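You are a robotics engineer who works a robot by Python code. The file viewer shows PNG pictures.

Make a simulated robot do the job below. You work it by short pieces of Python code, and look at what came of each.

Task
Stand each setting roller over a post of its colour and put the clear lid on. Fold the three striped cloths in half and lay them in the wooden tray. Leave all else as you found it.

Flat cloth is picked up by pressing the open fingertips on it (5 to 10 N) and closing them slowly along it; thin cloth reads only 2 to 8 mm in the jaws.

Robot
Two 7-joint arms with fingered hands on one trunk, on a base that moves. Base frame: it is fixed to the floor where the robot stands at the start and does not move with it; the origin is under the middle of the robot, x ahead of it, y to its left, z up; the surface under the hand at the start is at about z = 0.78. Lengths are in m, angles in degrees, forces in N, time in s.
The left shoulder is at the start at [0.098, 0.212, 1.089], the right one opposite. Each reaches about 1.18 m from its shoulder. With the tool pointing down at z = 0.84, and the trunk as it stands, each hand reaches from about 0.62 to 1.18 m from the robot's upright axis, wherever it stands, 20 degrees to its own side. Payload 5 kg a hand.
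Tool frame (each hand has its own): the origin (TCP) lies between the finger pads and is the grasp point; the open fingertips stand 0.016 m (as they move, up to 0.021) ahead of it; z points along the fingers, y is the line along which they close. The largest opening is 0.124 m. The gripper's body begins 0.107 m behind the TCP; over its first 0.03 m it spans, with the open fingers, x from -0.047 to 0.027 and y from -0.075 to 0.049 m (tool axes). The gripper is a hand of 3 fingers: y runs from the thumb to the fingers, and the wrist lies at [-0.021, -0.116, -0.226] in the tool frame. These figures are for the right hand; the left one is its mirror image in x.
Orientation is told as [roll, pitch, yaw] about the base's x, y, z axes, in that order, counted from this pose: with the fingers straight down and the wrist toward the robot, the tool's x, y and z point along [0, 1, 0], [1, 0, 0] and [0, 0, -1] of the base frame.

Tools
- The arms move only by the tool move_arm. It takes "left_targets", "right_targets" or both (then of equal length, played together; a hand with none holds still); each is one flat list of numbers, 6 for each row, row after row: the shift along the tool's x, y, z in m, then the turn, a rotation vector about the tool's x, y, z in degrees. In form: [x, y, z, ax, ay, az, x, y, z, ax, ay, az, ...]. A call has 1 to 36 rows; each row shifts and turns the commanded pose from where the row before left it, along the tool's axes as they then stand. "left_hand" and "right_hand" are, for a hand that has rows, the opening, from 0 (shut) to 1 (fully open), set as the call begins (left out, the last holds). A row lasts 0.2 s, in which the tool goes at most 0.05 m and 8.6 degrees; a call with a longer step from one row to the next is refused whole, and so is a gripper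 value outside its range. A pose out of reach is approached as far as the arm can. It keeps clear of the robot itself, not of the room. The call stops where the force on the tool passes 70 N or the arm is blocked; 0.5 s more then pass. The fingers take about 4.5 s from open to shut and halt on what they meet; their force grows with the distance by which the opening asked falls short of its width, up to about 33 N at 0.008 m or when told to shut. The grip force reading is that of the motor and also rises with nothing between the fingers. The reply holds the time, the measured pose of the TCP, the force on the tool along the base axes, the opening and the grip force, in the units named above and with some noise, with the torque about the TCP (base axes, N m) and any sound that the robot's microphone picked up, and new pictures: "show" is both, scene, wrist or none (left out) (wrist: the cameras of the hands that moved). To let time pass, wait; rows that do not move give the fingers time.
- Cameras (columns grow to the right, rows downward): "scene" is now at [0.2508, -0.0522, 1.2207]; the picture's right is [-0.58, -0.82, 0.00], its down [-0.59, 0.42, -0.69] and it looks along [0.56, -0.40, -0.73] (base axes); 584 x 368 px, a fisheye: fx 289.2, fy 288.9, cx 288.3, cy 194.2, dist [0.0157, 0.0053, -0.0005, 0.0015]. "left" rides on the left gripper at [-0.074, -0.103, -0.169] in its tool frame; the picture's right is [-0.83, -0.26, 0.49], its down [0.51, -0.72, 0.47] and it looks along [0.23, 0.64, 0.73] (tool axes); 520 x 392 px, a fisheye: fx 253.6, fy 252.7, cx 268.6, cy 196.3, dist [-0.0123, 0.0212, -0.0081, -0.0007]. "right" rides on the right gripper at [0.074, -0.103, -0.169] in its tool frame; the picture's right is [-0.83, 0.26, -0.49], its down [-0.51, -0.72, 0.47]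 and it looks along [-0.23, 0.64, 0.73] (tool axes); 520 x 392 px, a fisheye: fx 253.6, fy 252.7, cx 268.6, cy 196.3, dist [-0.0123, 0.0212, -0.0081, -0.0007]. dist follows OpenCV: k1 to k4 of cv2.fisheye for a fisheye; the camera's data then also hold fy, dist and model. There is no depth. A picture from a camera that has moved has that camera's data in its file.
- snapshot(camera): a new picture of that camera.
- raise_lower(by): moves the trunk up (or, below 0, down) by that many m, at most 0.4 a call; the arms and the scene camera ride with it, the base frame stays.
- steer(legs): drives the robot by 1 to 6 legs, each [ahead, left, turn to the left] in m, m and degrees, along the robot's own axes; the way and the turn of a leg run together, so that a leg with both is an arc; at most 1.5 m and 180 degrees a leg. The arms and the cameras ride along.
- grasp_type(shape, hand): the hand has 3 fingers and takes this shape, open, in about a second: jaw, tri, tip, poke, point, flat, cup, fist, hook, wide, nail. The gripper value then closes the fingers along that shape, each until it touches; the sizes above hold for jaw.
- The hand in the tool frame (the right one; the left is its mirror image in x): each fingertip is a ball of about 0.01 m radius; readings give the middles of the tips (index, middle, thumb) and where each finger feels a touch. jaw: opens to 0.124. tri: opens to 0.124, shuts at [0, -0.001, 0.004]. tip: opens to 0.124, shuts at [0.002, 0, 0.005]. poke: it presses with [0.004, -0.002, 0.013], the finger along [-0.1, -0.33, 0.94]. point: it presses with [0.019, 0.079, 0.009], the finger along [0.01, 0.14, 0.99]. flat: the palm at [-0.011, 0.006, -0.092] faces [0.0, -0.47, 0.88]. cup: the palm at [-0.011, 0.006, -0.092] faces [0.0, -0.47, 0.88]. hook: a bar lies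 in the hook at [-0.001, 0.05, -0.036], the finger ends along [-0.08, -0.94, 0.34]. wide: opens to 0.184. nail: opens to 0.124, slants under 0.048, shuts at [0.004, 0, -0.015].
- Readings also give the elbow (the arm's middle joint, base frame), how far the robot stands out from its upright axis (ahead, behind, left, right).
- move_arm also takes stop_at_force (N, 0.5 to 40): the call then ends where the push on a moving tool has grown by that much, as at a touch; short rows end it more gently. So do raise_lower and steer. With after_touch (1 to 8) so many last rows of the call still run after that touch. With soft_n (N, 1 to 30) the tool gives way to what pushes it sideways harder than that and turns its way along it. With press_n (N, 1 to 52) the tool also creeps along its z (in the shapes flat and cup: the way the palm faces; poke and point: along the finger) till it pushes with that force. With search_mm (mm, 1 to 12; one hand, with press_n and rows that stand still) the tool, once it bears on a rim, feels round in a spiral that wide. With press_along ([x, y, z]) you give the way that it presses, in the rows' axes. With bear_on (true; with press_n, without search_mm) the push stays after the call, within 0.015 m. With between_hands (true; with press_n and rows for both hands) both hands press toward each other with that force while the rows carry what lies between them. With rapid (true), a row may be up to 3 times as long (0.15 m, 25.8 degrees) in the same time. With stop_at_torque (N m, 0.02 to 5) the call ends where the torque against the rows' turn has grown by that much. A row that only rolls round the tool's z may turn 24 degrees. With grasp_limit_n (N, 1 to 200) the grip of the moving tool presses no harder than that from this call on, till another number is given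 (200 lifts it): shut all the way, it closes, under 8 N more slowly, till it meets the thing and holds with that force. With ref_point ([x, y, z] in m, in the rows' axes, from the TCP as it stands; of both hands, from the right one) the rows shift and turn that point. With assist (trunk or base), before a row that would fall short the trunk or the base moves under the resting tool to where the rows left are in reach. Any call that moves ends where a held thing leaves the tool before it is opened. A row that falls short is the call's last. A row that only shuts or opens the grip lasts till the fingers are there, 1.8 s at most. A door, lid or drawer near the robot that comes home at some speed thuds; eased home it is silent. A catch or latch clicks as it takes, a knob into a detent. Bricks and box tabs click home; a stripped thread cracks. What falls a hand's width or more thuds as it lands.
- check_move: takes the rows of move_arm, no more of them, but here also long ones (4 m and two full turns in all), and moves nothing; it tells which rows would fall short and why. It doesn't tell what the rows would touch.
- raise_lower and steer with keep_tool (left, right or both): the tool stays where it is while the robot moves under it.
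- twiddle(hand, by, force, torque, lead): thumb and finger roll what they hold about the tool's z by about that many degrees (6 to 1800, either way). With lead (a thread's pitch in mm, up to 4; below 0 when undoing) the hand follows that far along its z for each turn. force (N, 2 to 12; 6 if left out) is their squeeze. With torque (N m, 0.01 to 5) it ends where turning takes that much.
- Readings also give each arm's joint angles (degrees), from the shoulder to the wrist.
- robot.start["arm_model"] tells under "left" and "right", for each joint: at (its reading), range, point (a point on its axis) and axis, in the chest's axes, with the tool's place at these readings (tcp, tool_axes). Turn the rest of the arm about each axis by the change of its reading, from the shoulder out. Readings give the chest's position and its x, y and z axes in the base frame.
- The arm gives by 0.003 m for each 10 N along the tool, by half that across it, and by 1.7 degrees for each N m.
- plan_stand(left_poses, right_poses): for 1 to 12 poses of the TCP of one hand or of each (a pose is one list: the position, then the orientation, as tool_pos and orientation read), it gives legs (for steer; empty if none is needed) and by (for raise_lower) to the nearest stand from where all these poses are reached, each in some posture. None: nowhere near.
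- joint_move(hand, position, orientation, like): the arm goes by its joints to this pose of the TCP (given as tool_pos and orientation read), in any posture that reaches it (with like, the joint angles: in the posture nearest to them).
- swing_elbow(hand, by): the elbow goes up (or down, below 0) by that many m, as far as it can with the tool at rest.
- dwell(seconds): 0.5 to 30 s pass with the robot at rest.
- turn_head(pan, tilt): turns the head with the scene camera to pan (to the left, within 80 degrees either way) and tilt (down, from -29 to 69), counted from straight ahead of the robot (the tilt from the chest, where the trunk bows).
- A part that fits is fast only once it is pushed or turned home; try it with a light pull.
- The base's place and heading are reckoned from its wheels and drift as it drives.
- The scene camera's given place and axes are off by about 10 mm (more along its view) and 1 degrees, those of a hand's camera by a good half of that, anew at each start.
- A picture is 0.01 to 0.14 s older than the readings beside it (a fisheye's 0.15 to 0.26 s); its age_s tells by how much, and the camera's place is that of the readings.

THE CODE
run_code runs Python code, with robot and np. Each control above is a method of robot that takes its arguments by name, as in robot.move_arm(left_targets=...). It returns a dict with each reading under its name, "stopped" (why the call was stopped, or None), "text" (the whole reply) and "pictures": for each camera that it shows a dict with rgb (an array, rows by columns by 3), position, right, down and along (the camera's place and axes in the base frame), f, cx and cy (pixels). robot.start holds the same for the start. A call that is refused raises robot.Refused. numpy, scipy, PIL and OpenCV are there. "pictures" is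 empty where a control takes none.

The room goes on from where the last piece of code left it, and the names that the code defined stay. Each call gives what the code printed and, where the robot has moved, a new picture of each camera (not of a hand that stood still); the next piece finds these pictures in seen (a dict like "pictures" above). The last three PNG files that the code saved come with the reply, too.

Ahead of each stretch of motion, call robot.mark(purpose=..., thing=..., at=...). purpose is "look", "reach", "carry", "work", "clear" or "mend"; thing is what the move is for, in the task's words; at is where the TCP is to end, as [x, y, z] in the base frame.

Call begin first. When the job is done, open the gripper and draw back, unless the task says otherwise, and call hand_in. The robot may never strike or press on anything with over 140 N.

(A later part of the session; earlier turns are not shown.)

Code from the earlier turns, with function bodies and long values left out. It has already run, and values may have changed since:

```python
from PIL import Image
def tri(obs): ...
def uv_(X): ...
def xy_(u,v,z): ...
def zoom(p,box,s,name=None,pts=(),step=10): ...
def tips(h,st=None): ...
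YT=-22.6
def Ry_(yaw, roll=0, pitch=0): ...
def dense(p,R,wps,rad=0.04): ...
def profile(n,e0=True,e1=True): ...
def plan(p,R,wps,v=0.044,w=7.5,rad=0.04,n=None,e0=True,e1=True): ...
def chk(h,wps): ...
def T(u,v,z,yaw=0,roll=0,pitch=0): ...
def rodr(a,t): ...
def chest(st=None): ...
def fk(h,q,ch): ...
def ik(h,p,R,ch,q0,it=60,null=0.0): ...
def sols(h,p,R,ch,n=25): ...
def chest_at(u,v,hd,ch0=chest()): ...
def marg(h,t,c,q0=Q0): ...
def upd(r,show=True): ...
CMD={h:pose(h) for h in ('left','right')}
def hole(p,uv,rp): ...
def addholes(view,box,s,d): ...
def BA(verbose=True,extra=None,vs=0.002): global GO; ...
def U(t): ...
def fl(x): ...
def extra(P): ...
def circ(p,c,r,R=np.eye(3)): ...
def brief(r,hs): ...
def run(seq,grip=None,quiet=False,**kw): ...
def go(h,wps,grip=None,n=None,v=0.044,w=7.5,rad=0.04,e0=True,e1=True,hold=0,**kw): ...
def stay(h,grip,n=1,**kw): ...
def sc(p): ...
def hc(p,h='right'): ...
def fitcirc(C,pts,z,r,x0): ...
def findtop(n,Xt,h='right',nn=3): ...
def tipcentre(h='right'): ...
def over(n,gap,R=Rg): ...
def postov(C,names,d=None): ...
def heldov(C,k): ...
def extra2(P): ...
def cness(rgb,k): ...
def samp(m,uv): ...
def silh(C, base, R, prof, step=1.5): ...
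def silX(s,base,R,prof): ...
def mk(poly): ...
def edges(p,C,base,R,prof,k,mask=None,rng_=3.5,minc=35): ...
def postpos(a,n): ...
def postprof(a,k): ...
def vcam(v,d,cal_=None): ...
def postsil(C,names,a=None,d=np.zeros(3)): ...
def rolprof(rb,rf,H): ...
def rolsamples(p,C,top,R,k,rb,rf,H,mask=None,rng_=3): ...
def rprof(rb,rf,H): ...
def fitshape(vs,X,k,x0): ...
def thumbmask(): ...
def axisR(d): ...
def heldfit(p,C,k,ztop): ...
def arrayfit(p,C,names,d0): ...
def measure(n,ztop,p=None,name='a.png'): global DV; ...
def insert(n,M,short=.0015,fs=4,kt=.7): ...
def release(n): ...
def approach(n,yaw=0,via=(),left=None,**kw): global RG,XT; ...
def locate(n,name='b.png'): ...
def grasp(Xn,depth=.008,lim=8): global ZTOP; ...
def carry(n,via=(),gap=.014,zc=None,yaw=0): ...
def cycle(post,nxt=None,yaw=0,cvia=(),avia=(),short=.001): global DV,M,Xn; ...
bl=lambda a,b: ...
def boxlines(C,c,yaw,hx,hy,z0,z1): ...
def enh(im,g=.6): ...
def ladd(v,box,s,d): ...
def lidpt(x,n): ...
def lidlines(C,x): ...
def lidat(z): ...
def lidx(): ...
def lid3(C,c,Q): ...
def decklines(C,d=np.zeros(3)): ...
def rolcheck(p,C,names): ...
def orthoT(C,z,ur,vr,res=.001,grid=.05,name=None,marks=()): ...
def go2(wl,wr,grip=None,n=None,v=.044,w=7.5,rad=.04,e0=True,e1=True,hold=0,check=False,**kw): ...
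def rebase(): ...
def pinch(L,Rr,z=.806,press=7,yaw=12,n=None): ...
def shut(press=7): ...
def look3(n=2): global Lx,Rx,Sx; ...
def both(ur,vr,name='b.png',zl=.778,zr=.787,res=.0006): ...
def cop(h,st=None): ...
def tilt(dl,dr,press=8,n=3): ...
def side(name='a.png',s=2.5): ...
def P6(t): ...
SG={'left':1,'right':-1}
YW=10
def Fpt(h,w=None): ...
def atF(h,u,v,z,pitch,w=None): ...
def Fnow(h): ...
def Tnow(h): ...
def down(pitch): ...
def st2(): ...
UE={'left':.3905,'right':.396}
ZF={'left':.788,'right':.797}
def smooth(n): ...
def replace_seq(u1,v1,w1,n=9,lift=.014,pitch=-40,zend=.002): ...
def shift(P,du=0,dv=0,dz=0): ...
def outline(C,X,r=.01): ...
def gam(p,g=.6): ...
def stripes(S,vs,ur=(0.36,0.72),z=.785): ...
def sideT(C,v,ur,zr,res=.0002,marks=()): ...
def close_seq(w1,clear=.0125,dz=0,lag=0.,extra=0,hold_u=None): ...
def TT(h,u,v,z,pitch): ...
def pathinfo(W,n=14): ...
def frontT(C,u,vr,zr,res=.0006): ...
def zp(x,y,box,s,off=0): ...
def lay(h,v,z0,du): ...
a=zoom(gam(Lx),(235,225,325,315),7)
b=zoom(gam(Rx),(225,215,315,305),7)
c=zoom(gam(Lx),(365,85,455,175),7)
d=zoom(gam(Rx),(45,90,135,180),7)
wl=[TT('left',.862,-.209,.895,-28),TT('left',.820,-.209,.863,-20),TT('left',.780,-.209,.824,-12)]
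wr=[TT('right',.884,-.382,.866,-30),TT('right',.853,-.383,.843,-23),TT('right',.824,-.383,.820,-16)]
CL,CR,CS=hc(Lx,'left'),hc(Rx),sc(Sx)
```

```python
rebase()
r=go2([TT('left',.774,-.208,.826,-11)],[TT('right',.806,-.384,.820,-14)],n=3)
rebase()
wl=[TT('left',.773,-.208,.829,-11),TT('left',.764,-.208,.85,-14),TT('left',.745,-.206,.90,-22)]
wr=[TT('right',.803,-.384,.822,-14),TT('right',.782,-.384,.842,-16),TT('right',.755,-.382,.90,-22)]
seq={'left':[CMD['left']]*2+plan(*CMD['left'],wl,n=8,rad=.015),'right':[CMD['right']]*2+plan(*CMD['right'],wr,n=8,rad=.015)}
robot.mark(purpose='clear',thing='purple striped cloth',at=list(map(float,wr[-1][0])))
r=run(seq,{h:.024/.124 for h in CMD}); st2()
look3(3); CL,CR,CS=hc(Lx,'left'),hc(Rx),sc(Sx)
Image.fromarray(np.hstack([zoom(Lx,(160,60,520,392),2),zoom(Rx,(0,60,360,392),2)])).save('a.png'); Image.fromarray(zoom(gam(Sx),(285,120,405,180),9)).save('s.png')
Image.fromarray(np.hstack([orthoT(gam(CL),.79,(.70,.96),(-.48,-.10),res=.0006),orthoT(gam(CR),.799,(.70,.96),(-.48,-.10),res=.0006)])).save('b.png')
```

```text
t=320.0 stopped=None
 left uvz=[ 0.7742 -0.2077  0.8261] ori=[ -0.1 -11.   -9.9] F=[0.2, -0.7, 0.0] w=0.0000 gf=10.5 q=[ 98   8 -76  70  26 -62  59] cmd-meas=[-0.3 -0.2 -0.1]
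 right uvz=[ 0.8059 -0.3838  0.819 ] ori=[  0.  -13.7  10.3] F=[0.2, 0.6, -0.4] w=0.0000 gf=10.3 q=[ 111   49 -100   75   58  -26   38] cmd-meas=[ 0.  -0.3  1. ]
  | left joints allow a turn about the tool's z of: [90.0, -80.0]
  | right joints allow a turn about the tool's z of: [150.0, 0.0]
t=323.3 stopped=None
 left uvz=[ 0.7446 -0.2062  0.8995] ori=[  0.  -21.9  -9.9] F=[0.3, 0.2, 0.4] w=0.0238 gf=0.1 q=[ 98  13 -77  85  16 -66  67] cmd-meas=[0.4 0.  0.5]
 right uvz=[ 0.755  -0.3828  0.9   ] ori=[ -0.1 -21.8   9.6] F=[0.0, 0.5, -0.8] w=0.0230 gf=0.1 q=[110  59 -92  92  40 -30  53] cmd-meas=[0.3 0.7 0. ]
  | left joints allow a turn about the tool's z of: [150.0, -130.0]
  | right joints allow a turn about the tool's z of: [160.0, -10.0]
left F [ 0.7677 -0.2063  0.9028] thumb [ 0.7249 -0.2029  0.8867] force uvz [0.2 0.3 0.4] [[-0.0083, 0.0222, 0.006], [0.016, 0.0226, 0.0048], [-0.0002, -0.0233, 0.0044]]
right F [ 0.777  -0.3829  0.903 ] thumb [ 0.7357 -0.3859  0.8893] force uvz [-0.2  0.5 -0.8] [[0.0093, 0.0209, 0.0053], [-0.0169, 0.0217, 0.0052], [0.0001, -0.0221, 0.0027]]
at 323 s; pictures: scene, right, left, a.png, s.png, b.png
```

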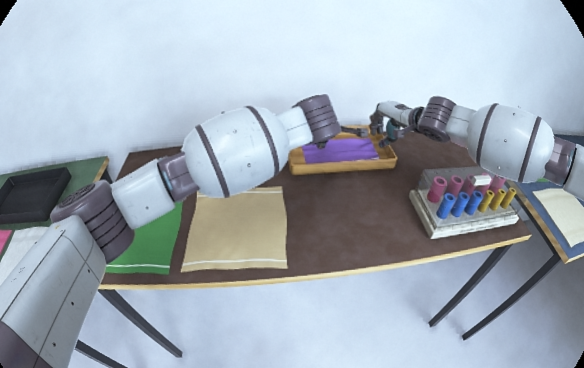

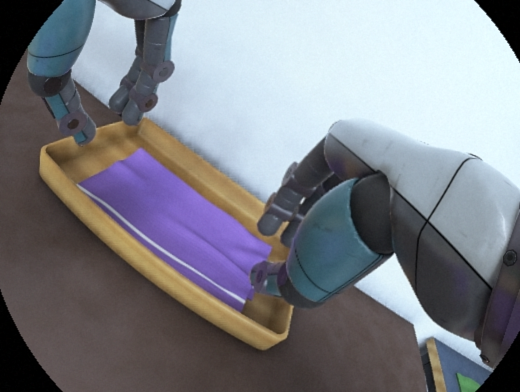

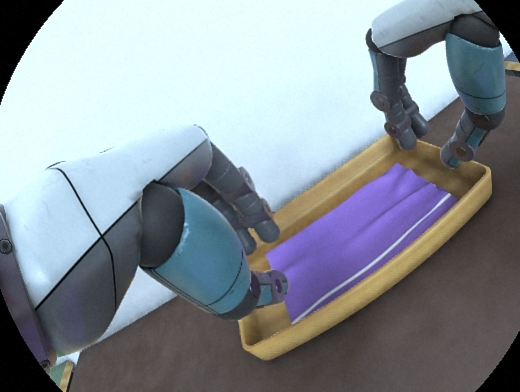

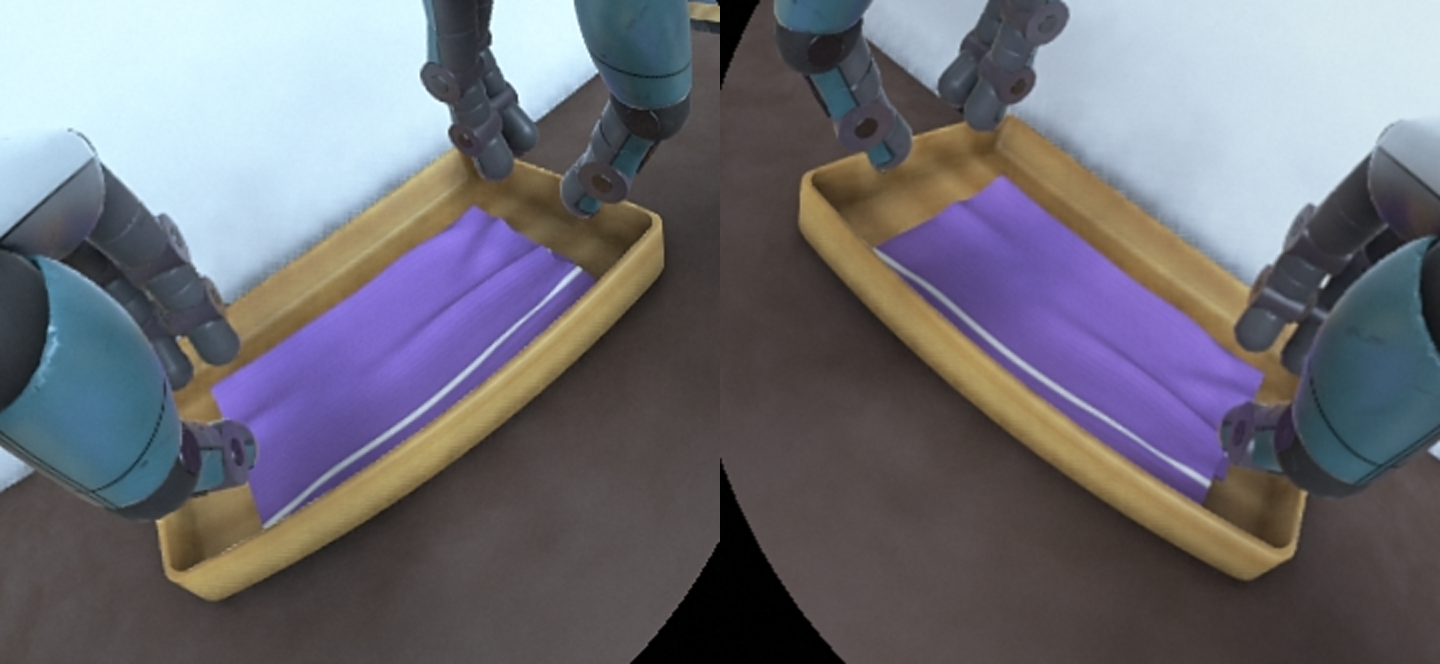

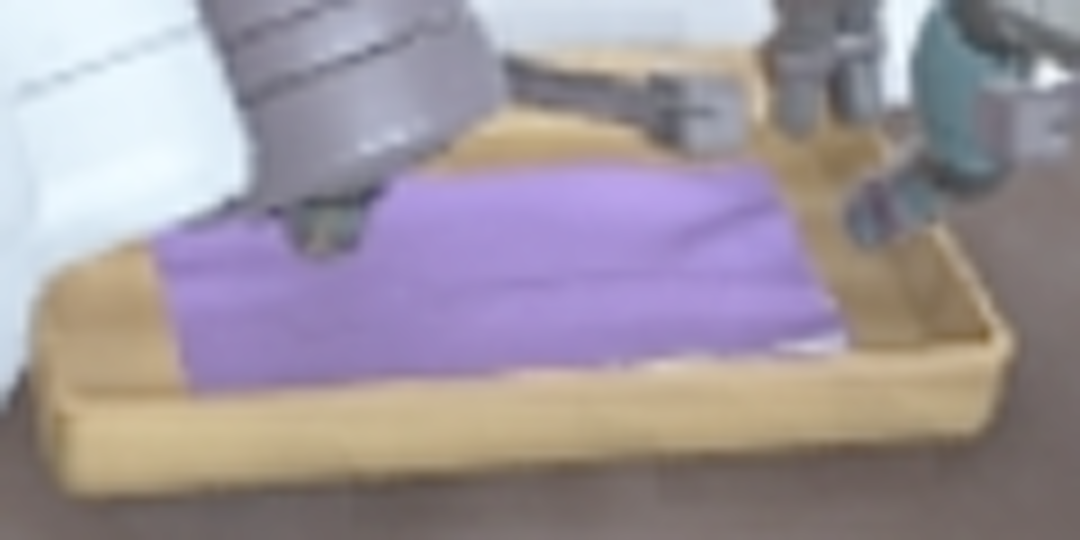

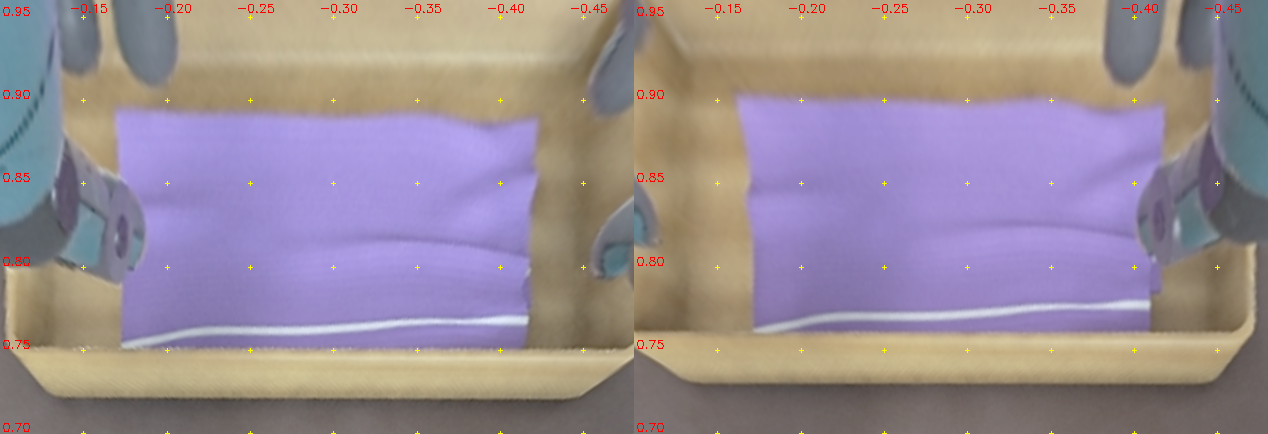

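```python
look3(6); CL,CR,CS=hc(Lx,'left'),hc(Rx),sc(Sx)
Image.fromarray(np.hstack([zoom(gam(Lx),(250,220,350,340),6),zoom(gam(Rx),(60,130,160,250),6)])).save('a.png')
Image.fromarray(np.hstack([zoom(gam(Lx),(375,145,475,245),6),zoom(gam(Rx),(200,220,300,320),6)])).save('b.png')
```

```text
at 323 s; pictures: a.png, b.png
```

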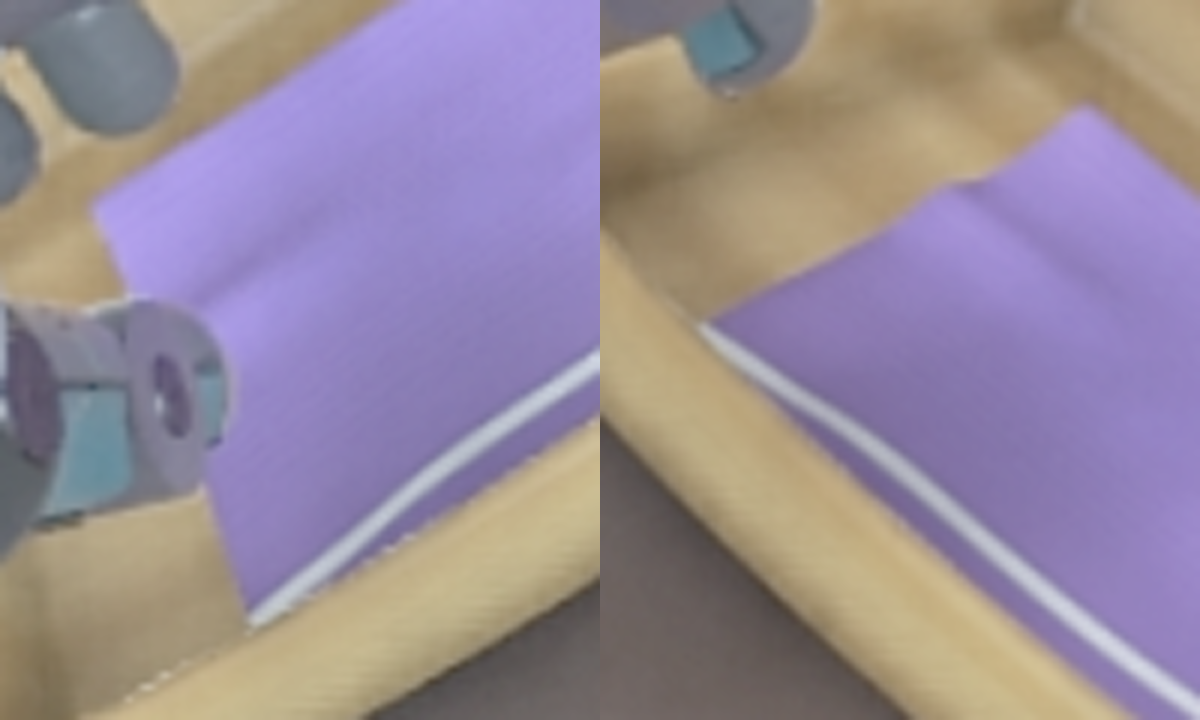

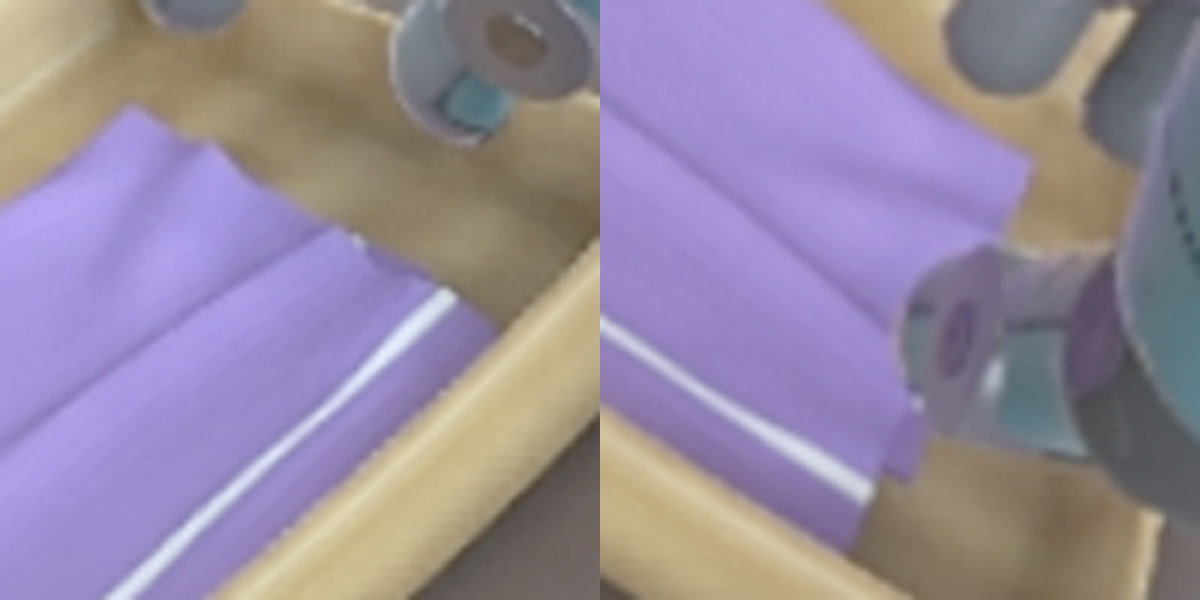

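```python
def adj(C,d): 
    c=dict(C); c['position']=np.asarray(C['position'])+xy_(*d); return c
CLa,CRa=adj(CL,(.003,0,.005)),adj(CR,(-.003,0,-.004))
P={'creaseL':[(CLa,zp(92,207,(250,220),6)),(CRa,zp(1086,103,(60,130),6,600))],
   'topstripeL':[(CLa,zp(250,622,(250,220),6)),(CRa,zp(702,325,(60,130),6,600))],
   'creaseR':[(CLa,zp(131,105,(375,145),6)),(CRa,zp(1032,162,(200,220),6,600))],
   'topstripeR':[(CLa,zp(453,292,(375,145),6)),(CRa,zp(872,494,(200,220),6,600))],
   'botstripeR':[(CLa,zp(360,240,(375,145),6)),(CRa,zp(920,403,(200,220),6,600))]}
for k,o in P.items():
    X,res=tri(o); print(k,uv_(X).round(4),res)
```

```text
creaseL [ 0.8748 -0.175   0.8115] [array([-0.3, -0.5]), array([-0.4,  0.5])]
topstripeL [ 0.7576 -0.1723  0.795 ] [array([-0.5, -1. ]), array([-0.7,  0.8])]
creaseR [ 0.8744 -0.4127  0.8081] [array([-0.1, -0.2]), array([-0.2,  0.2])]
topstripeR [ 0.7559 -0.4029  0.8153] [array([-0.7, -0.9]), array([-0.8,  1. ])]
botstripeR [ 0.7876 -0.4073  0.809 ] [array([-0.3, -0.5]), array([-0.4,  0.5])]
at 323 s; pictures: none, as the robot has not moved
```

```python
rebase()
def atTh(h,u,v,z,pitch):
    R=Ry_(YT-SG[h]*YW,0,pitch); return (xy_(u,v,z)-R@np.array([0,-.011,.004]),R)
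wl=[atTh('left',.83,-.212,.85,-17),atTh('left',.840,-.212,.7995,-15)]
wr=[atTh('right',.835,-.378,.857,-17),atTh('right',.846,-.378,.8065,-15)]
robot.mark(purpose='mend',thing='purple striped cloth',at=list(map(float,wr[-1][0])))
r=go2(wl,wr,grip=.003/.124,v=.025,rad=.04); st2()
rebase()
seq={h:[CMD[h]]*3+[shift(CMD[h],.014),shift(CMD[h],.028)] for h in CMD}
r=run(seq,press_n=3,press_along=down(-15)); st2()
look3(3); CL,CR,CS=hc(Lx,'left'),hc(Rx),sc(Sx)
Image.fromarray(np.hstack([zoom(Lx,(160,60,520,392),2),zoom(Rx,(0,60,360,392),2)])).save('a.png')
Image.fromarray(np.hstack([orthoT(gam(CL),.79,(.70,.96),(-.48,-.10),res=.0006),orthoT(gam(CR),.799,(.70,.96),(-.48,-.10),res=.0006)])).save('b.png')
```

```text
t=325.3 stopped=None
 left uvz=[ 0.8499 -0.2135  0.807 ] ori=[  0.1 -15.1 -10. ] F=[0.2, 0.0, 0.3] w=0.0032 gf=0.1 q=[ 99   1 -78  51  26 -49  56] cmd-meas=[-0.5  0.  -0.8]
 right uvz=[ 0.8555 -0.3743  0.8136] ori=[  0.1 -15.3  10.3] F=[-0.1, 0.3, 0.0] w=0.0030 gf=0.1 q=[ 111   42 -102   65   65  -22   32] cmd-meas=[-0.9 -1.9 -0.4]
  | left joints allow a turn about the tool's z of: [60.0, -50.0]
  | right joints allow a turn about the tool's z of: [120.0, 0.0]
left F [ 0.862  -0.2122  0.8053] thumb [ 0.8386 -0.2112  0.8013] force uvz [0.2 0.1 0.3] [[-0.0087, 0.0113, 0.0055], [0.0154, 0.0104, 0.0038], [0.0003, -0.0126, 0.0025]]
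right F [ 0.8675 -0.3755  0.812 ] thumb [ 0.8457 -0.3771  0.8075] force uvz [-0.2  0.2  0. ] [[0.0092, 0.0107, 0.0048], [-0.0159, 0.0108, 0.0044], [-0.001, -0.0114, 0.0032]]
t=327.1 stopped=None
 left uvz=[ 0.8769 -0.2137  0.8025] ori=[  0.1 -15.1 -10.1] F=[-0.5, 0.7, 3.4] w=0.0037 gf=0.0 q=[100  -3 -76  41  28 -44  51] cmd-meas=[0. 0. 0.]
 right uvz=[ 0.8831 -0.3748  0.8137] ori=[  0.2 -15.3  10.3] F=[-0.6, 0.3, 2.6] w=0.0015 gf=0.1 q=[ 111   38 -102   57   75  -21   22] cmd-meas=[0. 0. 0.]
  | left joints allow a turn about the tool's z of: [30.0, -40.0]
  | right joints allow a turn about the tool's z of: [0.0, 0.0]
left F [ 0.889  -0.2125  0.8008] thumb [ 0.8656 -0.2114  0.7968] force uvz [-0.7  0.5  3.4] [[-0.0087, 0.0113, 0.0055], [0.0154, 0.0104, 0.0038], [0.0003, -0.0126, 0.0025]]
right F [ 0.8951 -0.376   0.8121] thumb [ 0.872  -0.3782  0.8061] force uvz [-0.7  0.   2.6] [[0.0092, 0.0107, 0.0048], [-0.0159, 0.0108, 0.0044], [-0.0014, -0.0132, 0.0043]]
at 327 s; pictures: scene, right, left, a.png, b.png
```

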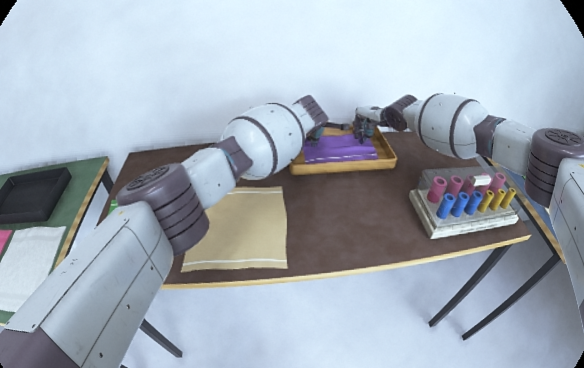

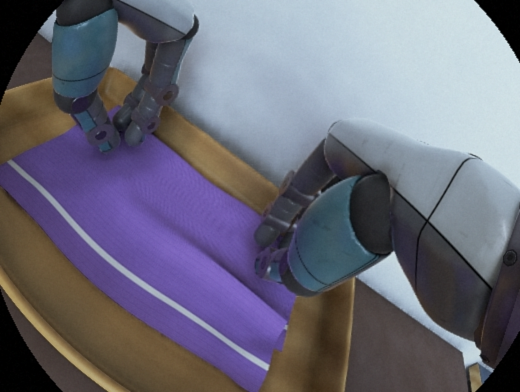

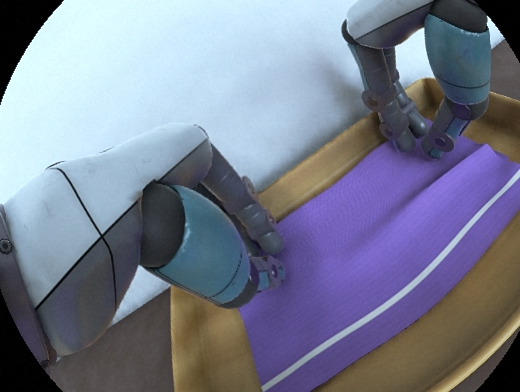

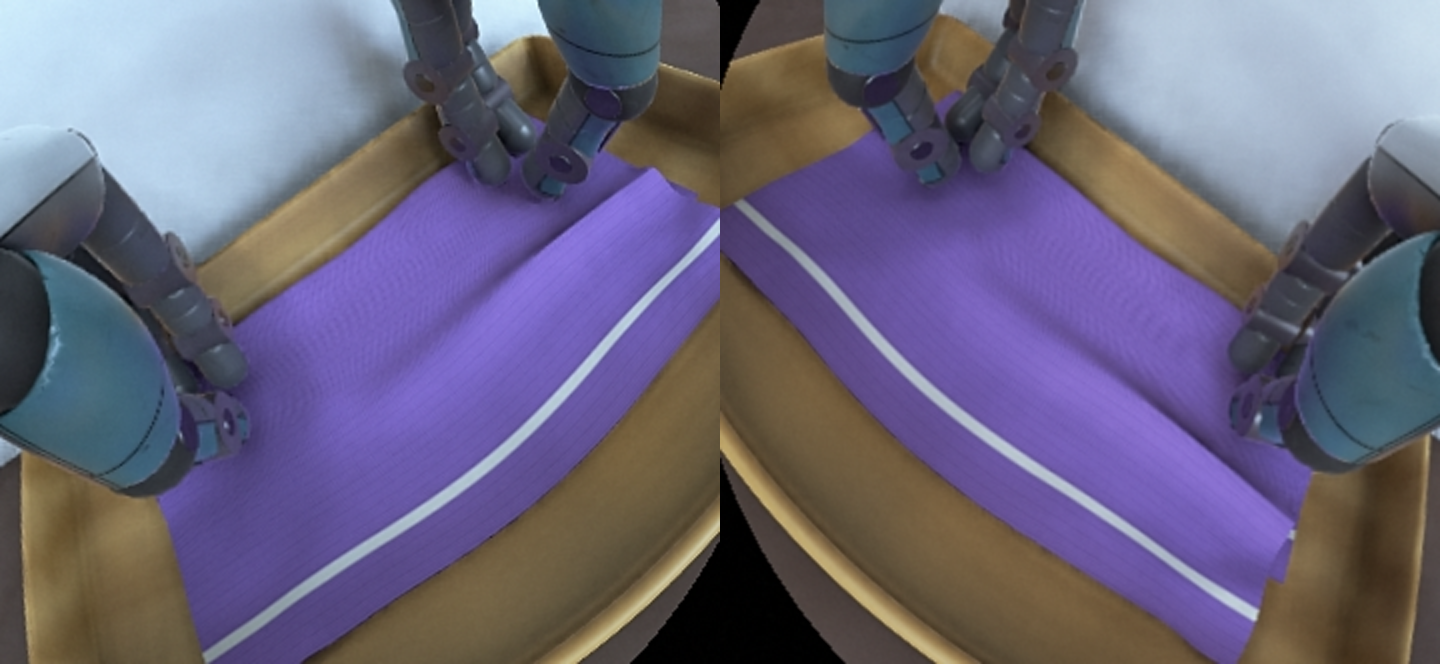

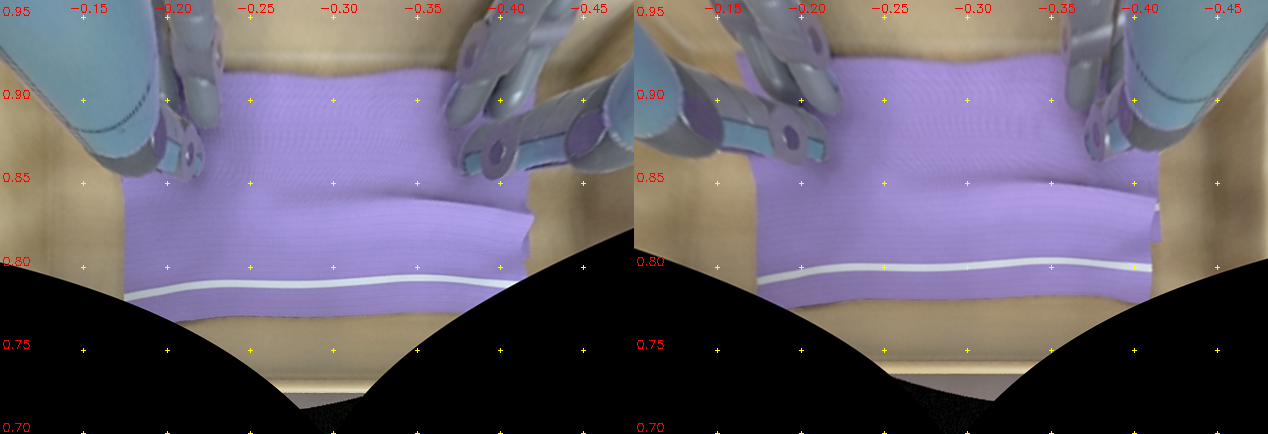

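```python
rebase()
wl=[atTh('left',.860,-.209,.822,-15),atTh('left',.792,-.192,.824,-13),atTh('left',.781,-.191,.7965,-13)]
wr=[atTh('right',.866,-.380,.831,-15),atTh('right',.802,-.392,.833,-13),atTh('right',.792,-.393,.8045,-13)]
robot.mark(purpose='mend',thing='purple striped cloth',at=list(map(float,wr[-1][0])))
r=go2(wl,wr,v=.025,rad=.02); st2()
rebase()
seq={h:[CMD[h]]*2+[shift(CMD[h],.008),shift(CMD[h],.016)] for h in CMD}
r=run(seq,press_n=3,press_along=down(-13)); st2()
look3(3); CL,CR,CS=hc(Lx,'left'),hc(Rx),sc(Sx)
Image.fromarray(np.hstack([zoom(Lx,(160,60,520,392),2),zoom(Rx,(0,60,360,392),2)])).save('a.png')
Image.fromarray(np.hstack([orthoT(gam(CL),.79,(.70,.96),(-.48,-.10),res=.0006),orthoT(gam(CR),.799,(.70,.96),(-.48,-.10),res=.0006)])).save('b.png')
```

```text
t=328.9 stopped=None
 left uvz=[ 0.791  -0.1924  0.8026] ori=[  0.1 -13.2  -9.9] F=[0.4, 0.2, 2.3] w=0.0018 gf=0.1 q=[ 96   9 -78  67  24 -57  60] cmd-meas=[-0.4 -0.2  0.3]
 right uvz=[ 0.8016 -0.3913  0.8115] ori=[  0.1 -13.    9.7] F=[0.1, -0.1, 4.2] w=0.0015 gf=0.1 q=[ 112   49 -102   75   59  -26   39] cmd-meas=[ 0.  -0.  -0.6]
  | right_touch: [-, -, [0.0051, -0.0145, 0.0163]]
  | left joints allow a turn about the tool's z of: [90.0, -80.0]
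  | right joints allow a turn about the tool's z of: [150.0, 0.0]
left F [ 0.803  -0.1911  0.8006] thumb [ 0.78   -0.1905  0.7959] force uvz [0.3 0.3 2.3] [[-0.0087, 0.0113, 0.0055], [0.0154, 0.0104, 0.0038], [0.0, -0.0124, 0.004]]
right F [ 0.8135 -0.3926  0.8094] thumb [ 0.7924 -0.3932  0.806 ] force uvz [ 0.1 -0.1  4.2] [[0.0092, 0.0107, 0.0048], [-0.0159, 0.0108, 0.0044], [-0.0003, -0.0104, 0.0032]]
t=330.3 stopped=None
 left uvz=[ 0.8069 -0.1917  0.8023] ori=[  0.1 -13.1  -9.9] F=[0.3, -0.1, 1.9] w=0.0037 gf=0.1 q=[ 97   7 -77  63  25 -55  58] cmd-meas=[0. 0. 0.]
 right uvz=[ 0.8165 -0.3912  0.8139] ori=[  0.1 -12.8   9.7] F=[-1.9, 1.6, 5.9] w=0.0015 gf=0.1 q=[ 112   47 -102   71   63  -25   35] cmd-meas=[0. 0. 0.]
  | right_touch: [-, -, [0.0055, -0.0215, 0.0166]]
  | left joints allow a turn about the tool's z of: [80.0, -80.0]
  | right joints allow a turn about the tool's z of: [140.0, 0.0]
left F [ 0.819  -0.1904  0.8002] thumb [ 0.7965 -0.19    0.7967] force uvz [0.3 0.  1.9] [[-0.0087, 0.0113, 0.0055], [0.0154, 0.0104, 0.0038], [-0.0001, -0.0116, 0.0031]]
right F [ 0.8284 -0.3925  0.8118] thumb [ 0.8027 -0.3939  0.8056] force uvz [-2.4  0.7  5.9] [[0.0092, 0.0107, 0.0048], [-0.0159, 0.0108, 0.0044], [-0.0004, -0.0156, 0.005]]
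at 330 s; pictures: scene, right, left, a.png, b.png
```

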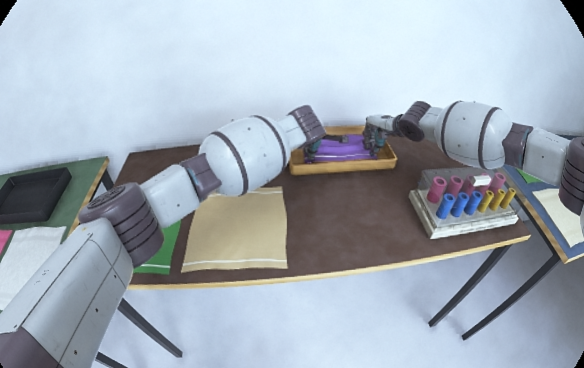

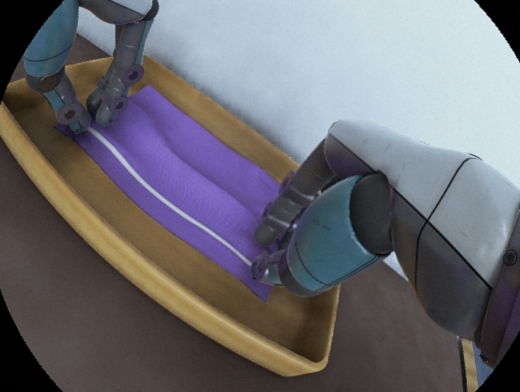

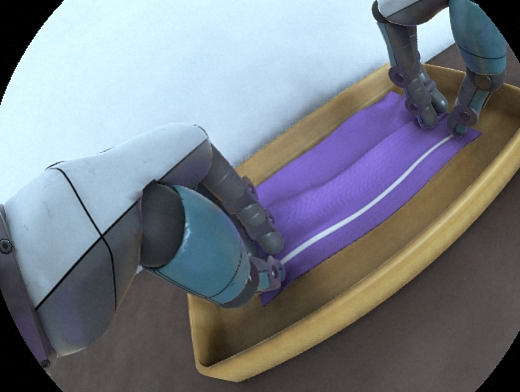

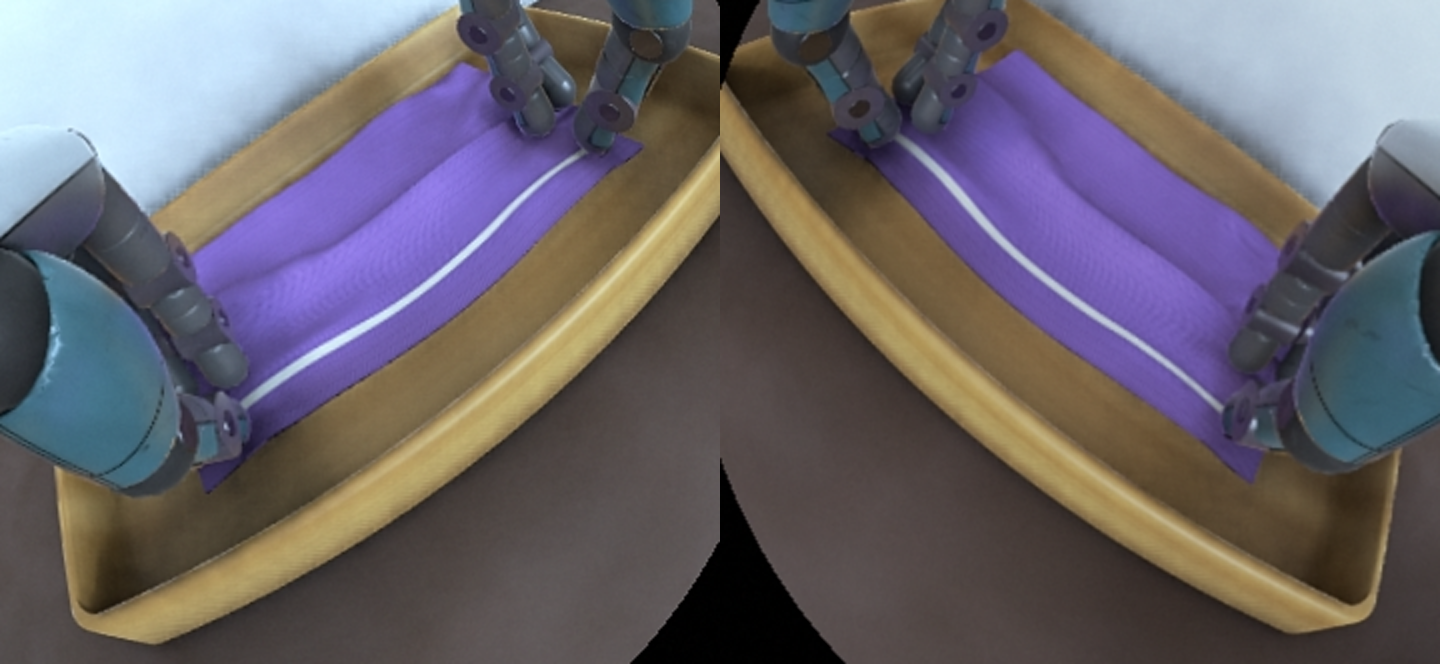

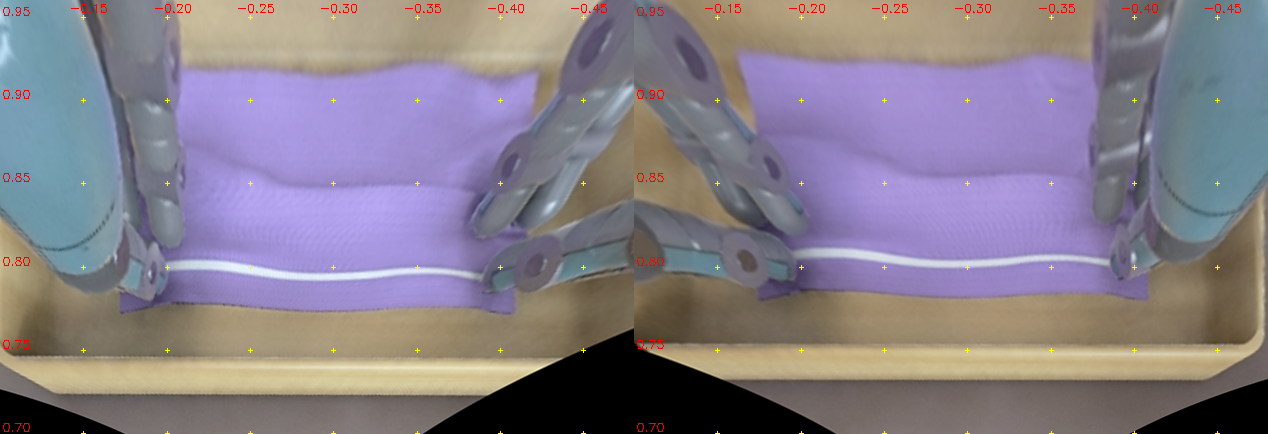

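```python
rebase()
r=run({'right':[shift(CMD['right'],.016,0,.0005)]}); st2()
rebase()
wl=[TT('left',.806,-.192,.83,-14),TT('left',.775,-.192,.885,-22)]
wr=[TT('right',.832,-.391,.84,-14),TT('right',.785,-.385,.893,-22)]
robot.mark(purpose='clear',thing='purple striped cloth',at=list(map(float,wr[-1][0])))
r=go2(wl,wr,v=.03,rad=.02)
look3(4); CL,CR,CS=hc(Lx,'left'),hc(Rx),sc(Sx)
Image.fromarray(np.hstack([zoom(Lx,(160,60,520,392),2),zoom(Rx,(0,60,360,392),2)])).save('a.png')
Image.fromarray(np.hstack([orthoT(gam(CL),.79,(.70,.96),(-.48,-.10),res=.0006),orthoT(gam(CR),.799,(.70,.96),(-.48,-.10),res=.0006)])).save('b.png')
```

```text
t=330.9 stopped=None
 right uvz=[ 0.8337 -0.3914  0.8121] ori=[  0.2 -12.7   9.7] F=[-1.1, 1.1, 2.9] w=0.0020 gf=0.0 q=[ 112   45 -102   68   67  -24   31] cmd-meas=[-1.   0.7  2.3]
  | right_touch: [-, -, [0.0039, -0.0167, 0.0161]]
  | right joints allow a turn about the tool's z of: [130.0, 0.0]
left F [ 0.8191 -0.1909  0.8002] thumb [ 0.7966 -0.1905  0.7967] force uvz [-0.2  0.2  1.9] [[-0.0087, 0.0113, 0.0055], [0.0154, 0.0104, 0.0038], [-0.0001, -0.0116, 0.0031]]
right F [ 0.8456 -0.3927  0.81  ] thumb [ 0.8233 -0.394   0.8063] force uvz [-1.4  0.6  2.9] [[0.0092, 0.0107, 0.0048], [-0.0159, 0.0108, 0.0044], [-0.0009, -0.0117, 0.0033]]
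t=332.4 stopped=None
 left uvz=[ 0.7754 -0.192   0.8832] ori=[  0.  -21.9 -10. ] F=[0.4, 0.1, 0.6] w=0.0035 gf=0.0 q=[ 98  13 -77  80  16 -61  66] cmd-meas=[-0.4  0.1  1.8]
 right uvz=[ 0.7858 -0.3844  0.8912] ori=[ -0.2 -22.3  10.1] F=[0.4, 0.5, -1.0] w=0.0027 gf=0.1 q=[111  56 -95  86  42 -27  52] cmd-meas=[-0.9 -0.2  1.8]
  | left joints allow a turn about the tool's z of: [50.0, -120.0]
  | right joints allow a turn about the tool's z of: [170.0, -10.0]
at 332 s; pictures: scene, right, left, a.png, b.png
```

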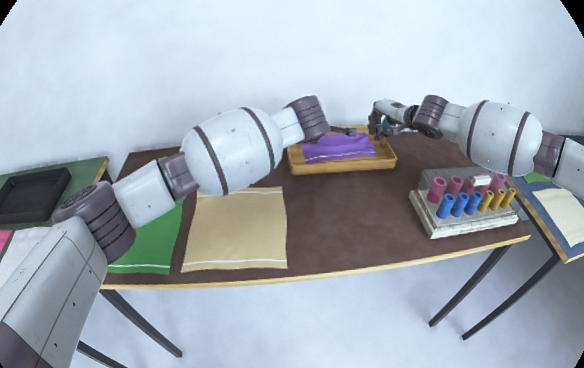

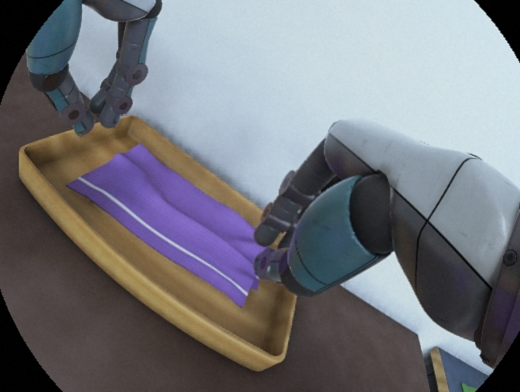

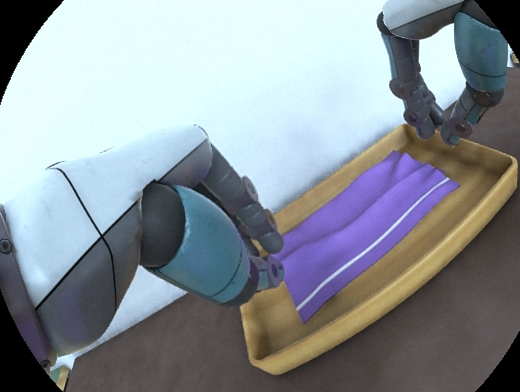

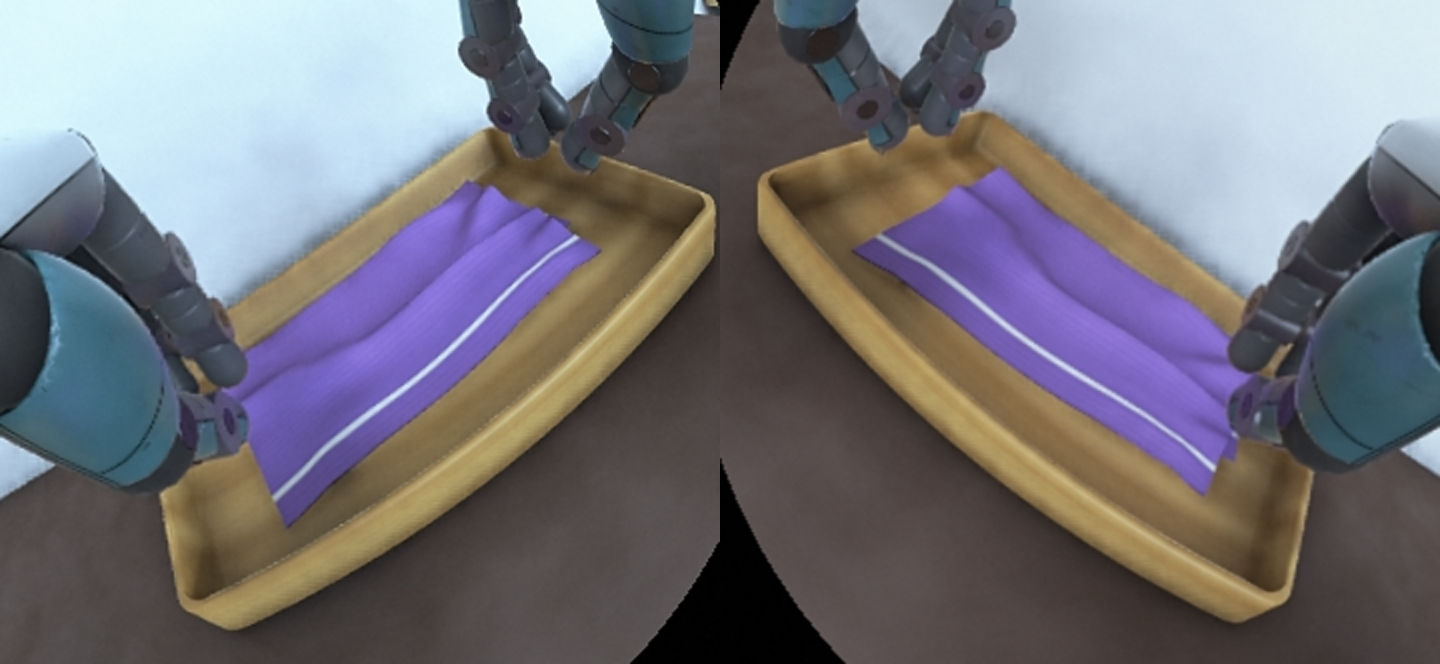

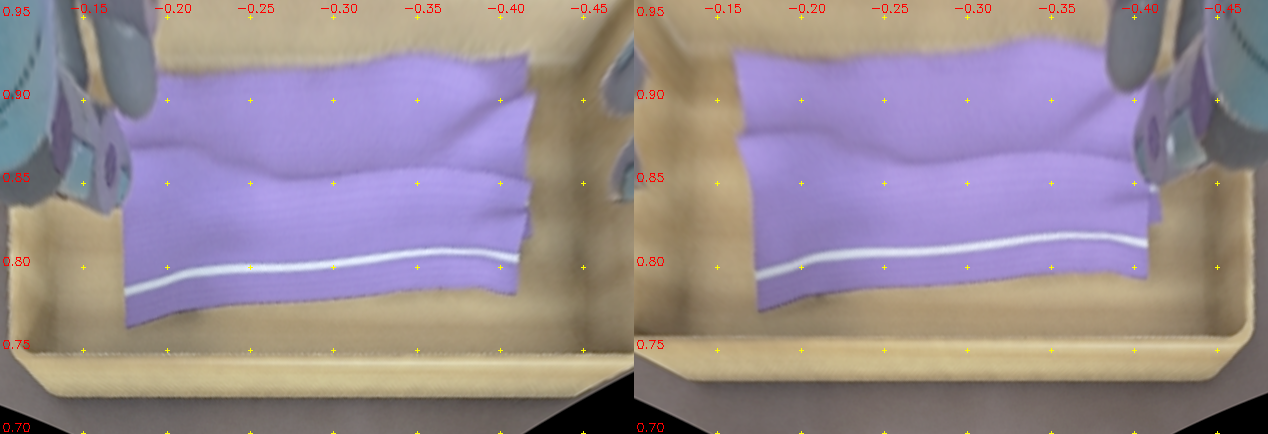

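```python
orthoT(sc(Sx),.785,(0.36,0.74),(-0.12,0.50),res=.0005,name='o.png')
rebase()
for nm,(vl,vr) in {'beige':(.139,-.044),'green':(.416,.234)}.items():
    for pit in (-50,-57,-65):
        out=[]
        for h,v in (('left',vl),('right',vr)):
            q=np.array([76,25,-109,120,-56,-96,97.]) if h=='left' else np.array([62,76,-94,127,-76,-67,130.])
            out.append([marg(h,atF(h,UE[h]+du,v,ZF[h]+dz,pit,w),chest(),q) for du,dz,w in ((.03,.03,.08),(.085,0,.08),(.0,0,.0),(.04,.10,0))])
        print(nm,pit,out)
```

```text
beige -50 [[10, 18, 10, 2], [13, 21, 13, 6]]
beige -57 [[15, 23, 14, 5], [17, 25, 16, 8]]
beige -65 [[20, 28, 18, 9], [22, 30, 21, 12]]
green -50 [[18, 18, 19, 18], [27, 28, 26, 24]]
green -57 [[16, 15, 16, 18], [28, 28, 27, 25]]
green -65 [[14, 12, 15, 15], [28, 28, 28, 26]]
at 332 s; pictures: o.png
```

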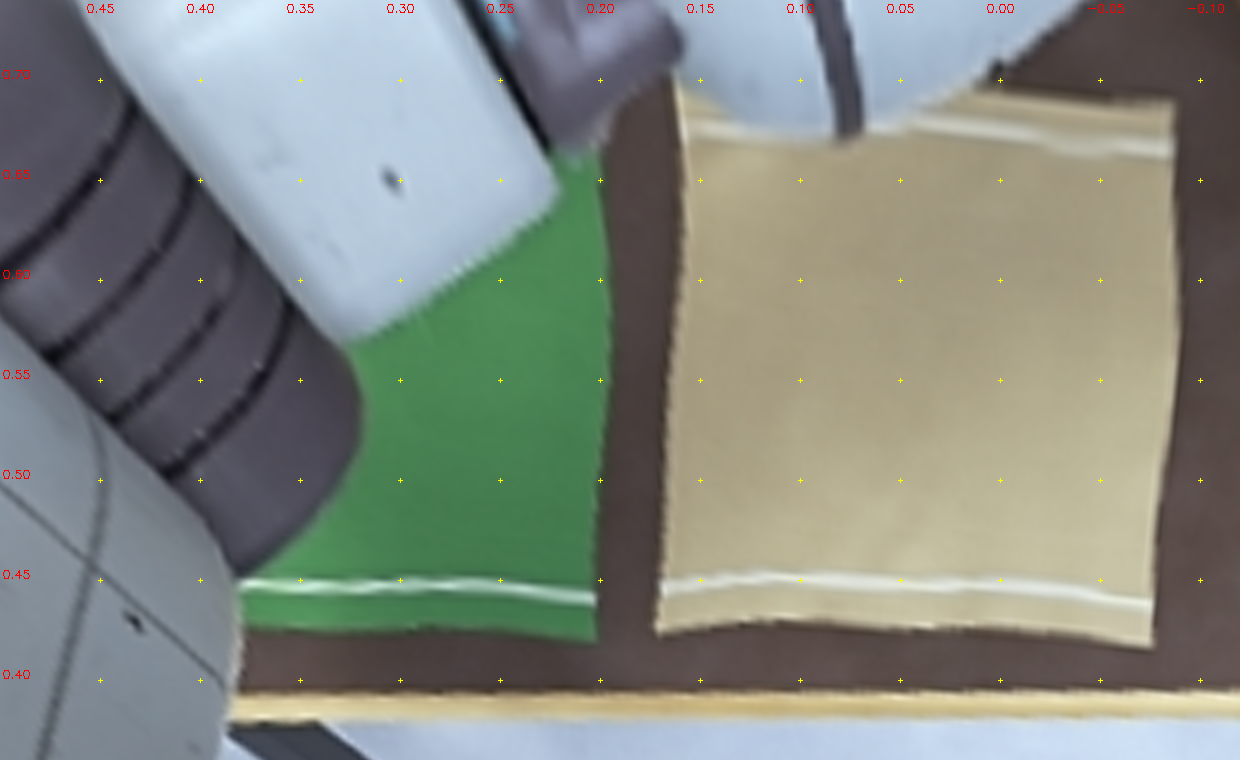

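```python
PIT=-60; WO=.08
def approach(h,v,via):
    e=UE[h]; z=ZF[h]
    return via+[atF(h,e+.075,v,z+.118,-56,WO),atF(h,e+.018,v,z+.075,PIT,WO),atF(h,e+.020,v,z+.018,PIT,WO),atF(h,e+.035,v,z+.014,PIT,WO)]
VG={'left':.135,'right':-.045}
W={'left':approach('left',VG['left'],[TT('left',.62,-.02,.915,-38)]),'right':approach('right',VG['right'],[TT('right',.625,-.205,.922,-38)])}
go2(W['left'],W['right'],v=.04,rad=.035,check=True)
pathinfo(W,12)
for h in W:
    ps=plan(*CMD[h],W[h],v=.04,rad=.035); print(len(ps),[uv_(P+R@np.array([0,-.051,.004]))[[0,2]].round(3).tolist() for P,R in ps])
```

```text
every row is in reach
left fingertips at the last pose, as now bent (base frame): [[0.422, -0.039, 0.769], [0.434, -0.019, 0.77], [0.416, -0.025, 0.749]]
right fingertips at the last pose, as now bent (base frame): [[0.363, -0.191, 0.777], [0.357, -0.216, 0.777], [0.347, -0.197, 0.757]]
left
   ([0.741, -0.154, 0.89], 42, 0, [0.55, -0.1, 1.04], [0.34, 0.29, 1.02])
   ([0.707, -0.117, 0.897], 44, 0, [0.5, -0.06, 1.04], [0.32, 0.34, 1.0])
   ([0.673, -0.079, 0.904], 36, 0, [0.46, -0.02, 1.03], [0.29, 0.39, 0.99])
   ([0.639, -0.041, 0.911], 28, 0, [0.42, 0.02, 1.03], [0.25, 0.43, 0.98])
   ([0.603, -0.006, 0.91], 22, 0, [0.38, 0.06, 1.01], [0.21, 0.47, 0.97])
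   ([0.564, 0.027, 0.901], 17, 0, [0.33, 0.09, 0.99], [0.17, 0.5, 0.96])
   ([0.526, 0.059, 0.891], 13, 0, [0.29, 0.12, 0.96], [0.12, 0.53, 0.96])
   ([0.487, 0.092, 0.881], 10, 0, [0.25, 0.16, 0.93], [0.06, 0.56, 0.97])
   ([0.448, 0.123, 0.871], 8, 0, [0.2, 0.19, 0.91], [0.02, 0.58, 0.98])
   ([0.407, 0.137, 0.846], 9, 0, [0.16, 0.2, 0.87], [-0.02, 0.59, 0.98])
   ([0.38, 0.136, 0.804], 13, 0, [0.13, 0.2, 0.82], [-0.04, 0.58, 0.96])
   ([0.396, 0.136, 0.762], 19, 0, [0.15, 0.2, 0.77], [-0.04, 0.57, 0.94])
right
   ([0.751, -0.346, 0.898], 48, 0, [0.56, -0.4, 1.05], [0.19, -0.64, 1.13])
   ([0.717, -0.308, 0.904], 40, 0, [0.51, -0.36, 1.05], [0.18, -0.65, 1.1])
   ([0.682, -0.269, 0.911], 33, 0, [0.47, -0.33, 1.04], [0.17, -0.65, 1.08])
   ([0.648, -0.231, 0.918], 26, 0, [0.43, -0.29, 1.03], [0.16, -0.64, 1.06])
   ([0.611, -0.194, 0.918], 21, 0, [0.39, -0.26, 1.02], [0.16, -0.64, 1.03])
   ([0.573, -0.16, 0.909], 16, 0, [0.34, -0.22, 1.0], [0.15, -0.62, 1.0])
   ([0.534, -0.127, 0.9], 13, 0, [0.3, -0.19, 0.97], [0.14, -0.61, 0.96])
   ([0.495, -0.094, 0.89], 11, 0, [0.25, -0.16, 0.94], [0.13, -0.58, 0.92])
   ([0.455, -0.062, 0.88], 11, 0, [0.21, -0.13, 0.92], [0.11, -0.55, 0.88])
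   ([0.413, -0.047, 0.855], 11, 0, [0.17, -0.11, 0.88], [0.06, -0.54, 0.85])
   ([0.386, -0.046, 0.813], 15, 0, [0.14, -0.11, 0.83], [0.02, -0.54, 0.83])
   ([0.402, -0.046, 0.77], 21, 0, [0.16, -0.11, 0.78], [0.01, -0.53, 0.82])
18 [[0.719, 0.862], [0.7, 0.864], [0.676, 0.867], [0.653, 0.871], [0.629, 0.874], [0.605, 0.877], [0.581, 0.877], [0.554, 0.871], [0.528, 0.862], [0.501, 0.853], [0.475, 0.845], [0.448, 0.836], [0.422, 0.827], [0.393, 0.808], [0.367, 0.782], [0.358, 0.746], [0.362, 0.72], [0.374, 0.716]]
18 [[0.73, 0.869], [0.71, 0.872], [0.686, 0.875], [0.662, 0.878], [0.638, 0.881], [0.614, 0.884], [0.589, 0.885], [0.563, 0.879], [0.536, 0.871], [0.509, 0.862], [0.482, 0.853], [0.456, 0.845], [0.429, 0.836], [0.399, 0.818], [0.373, 0.792], [0.364, 0.755], [0.367, 0.729], [0.38, 0.724]]
at 332 s; pictures: scene
```

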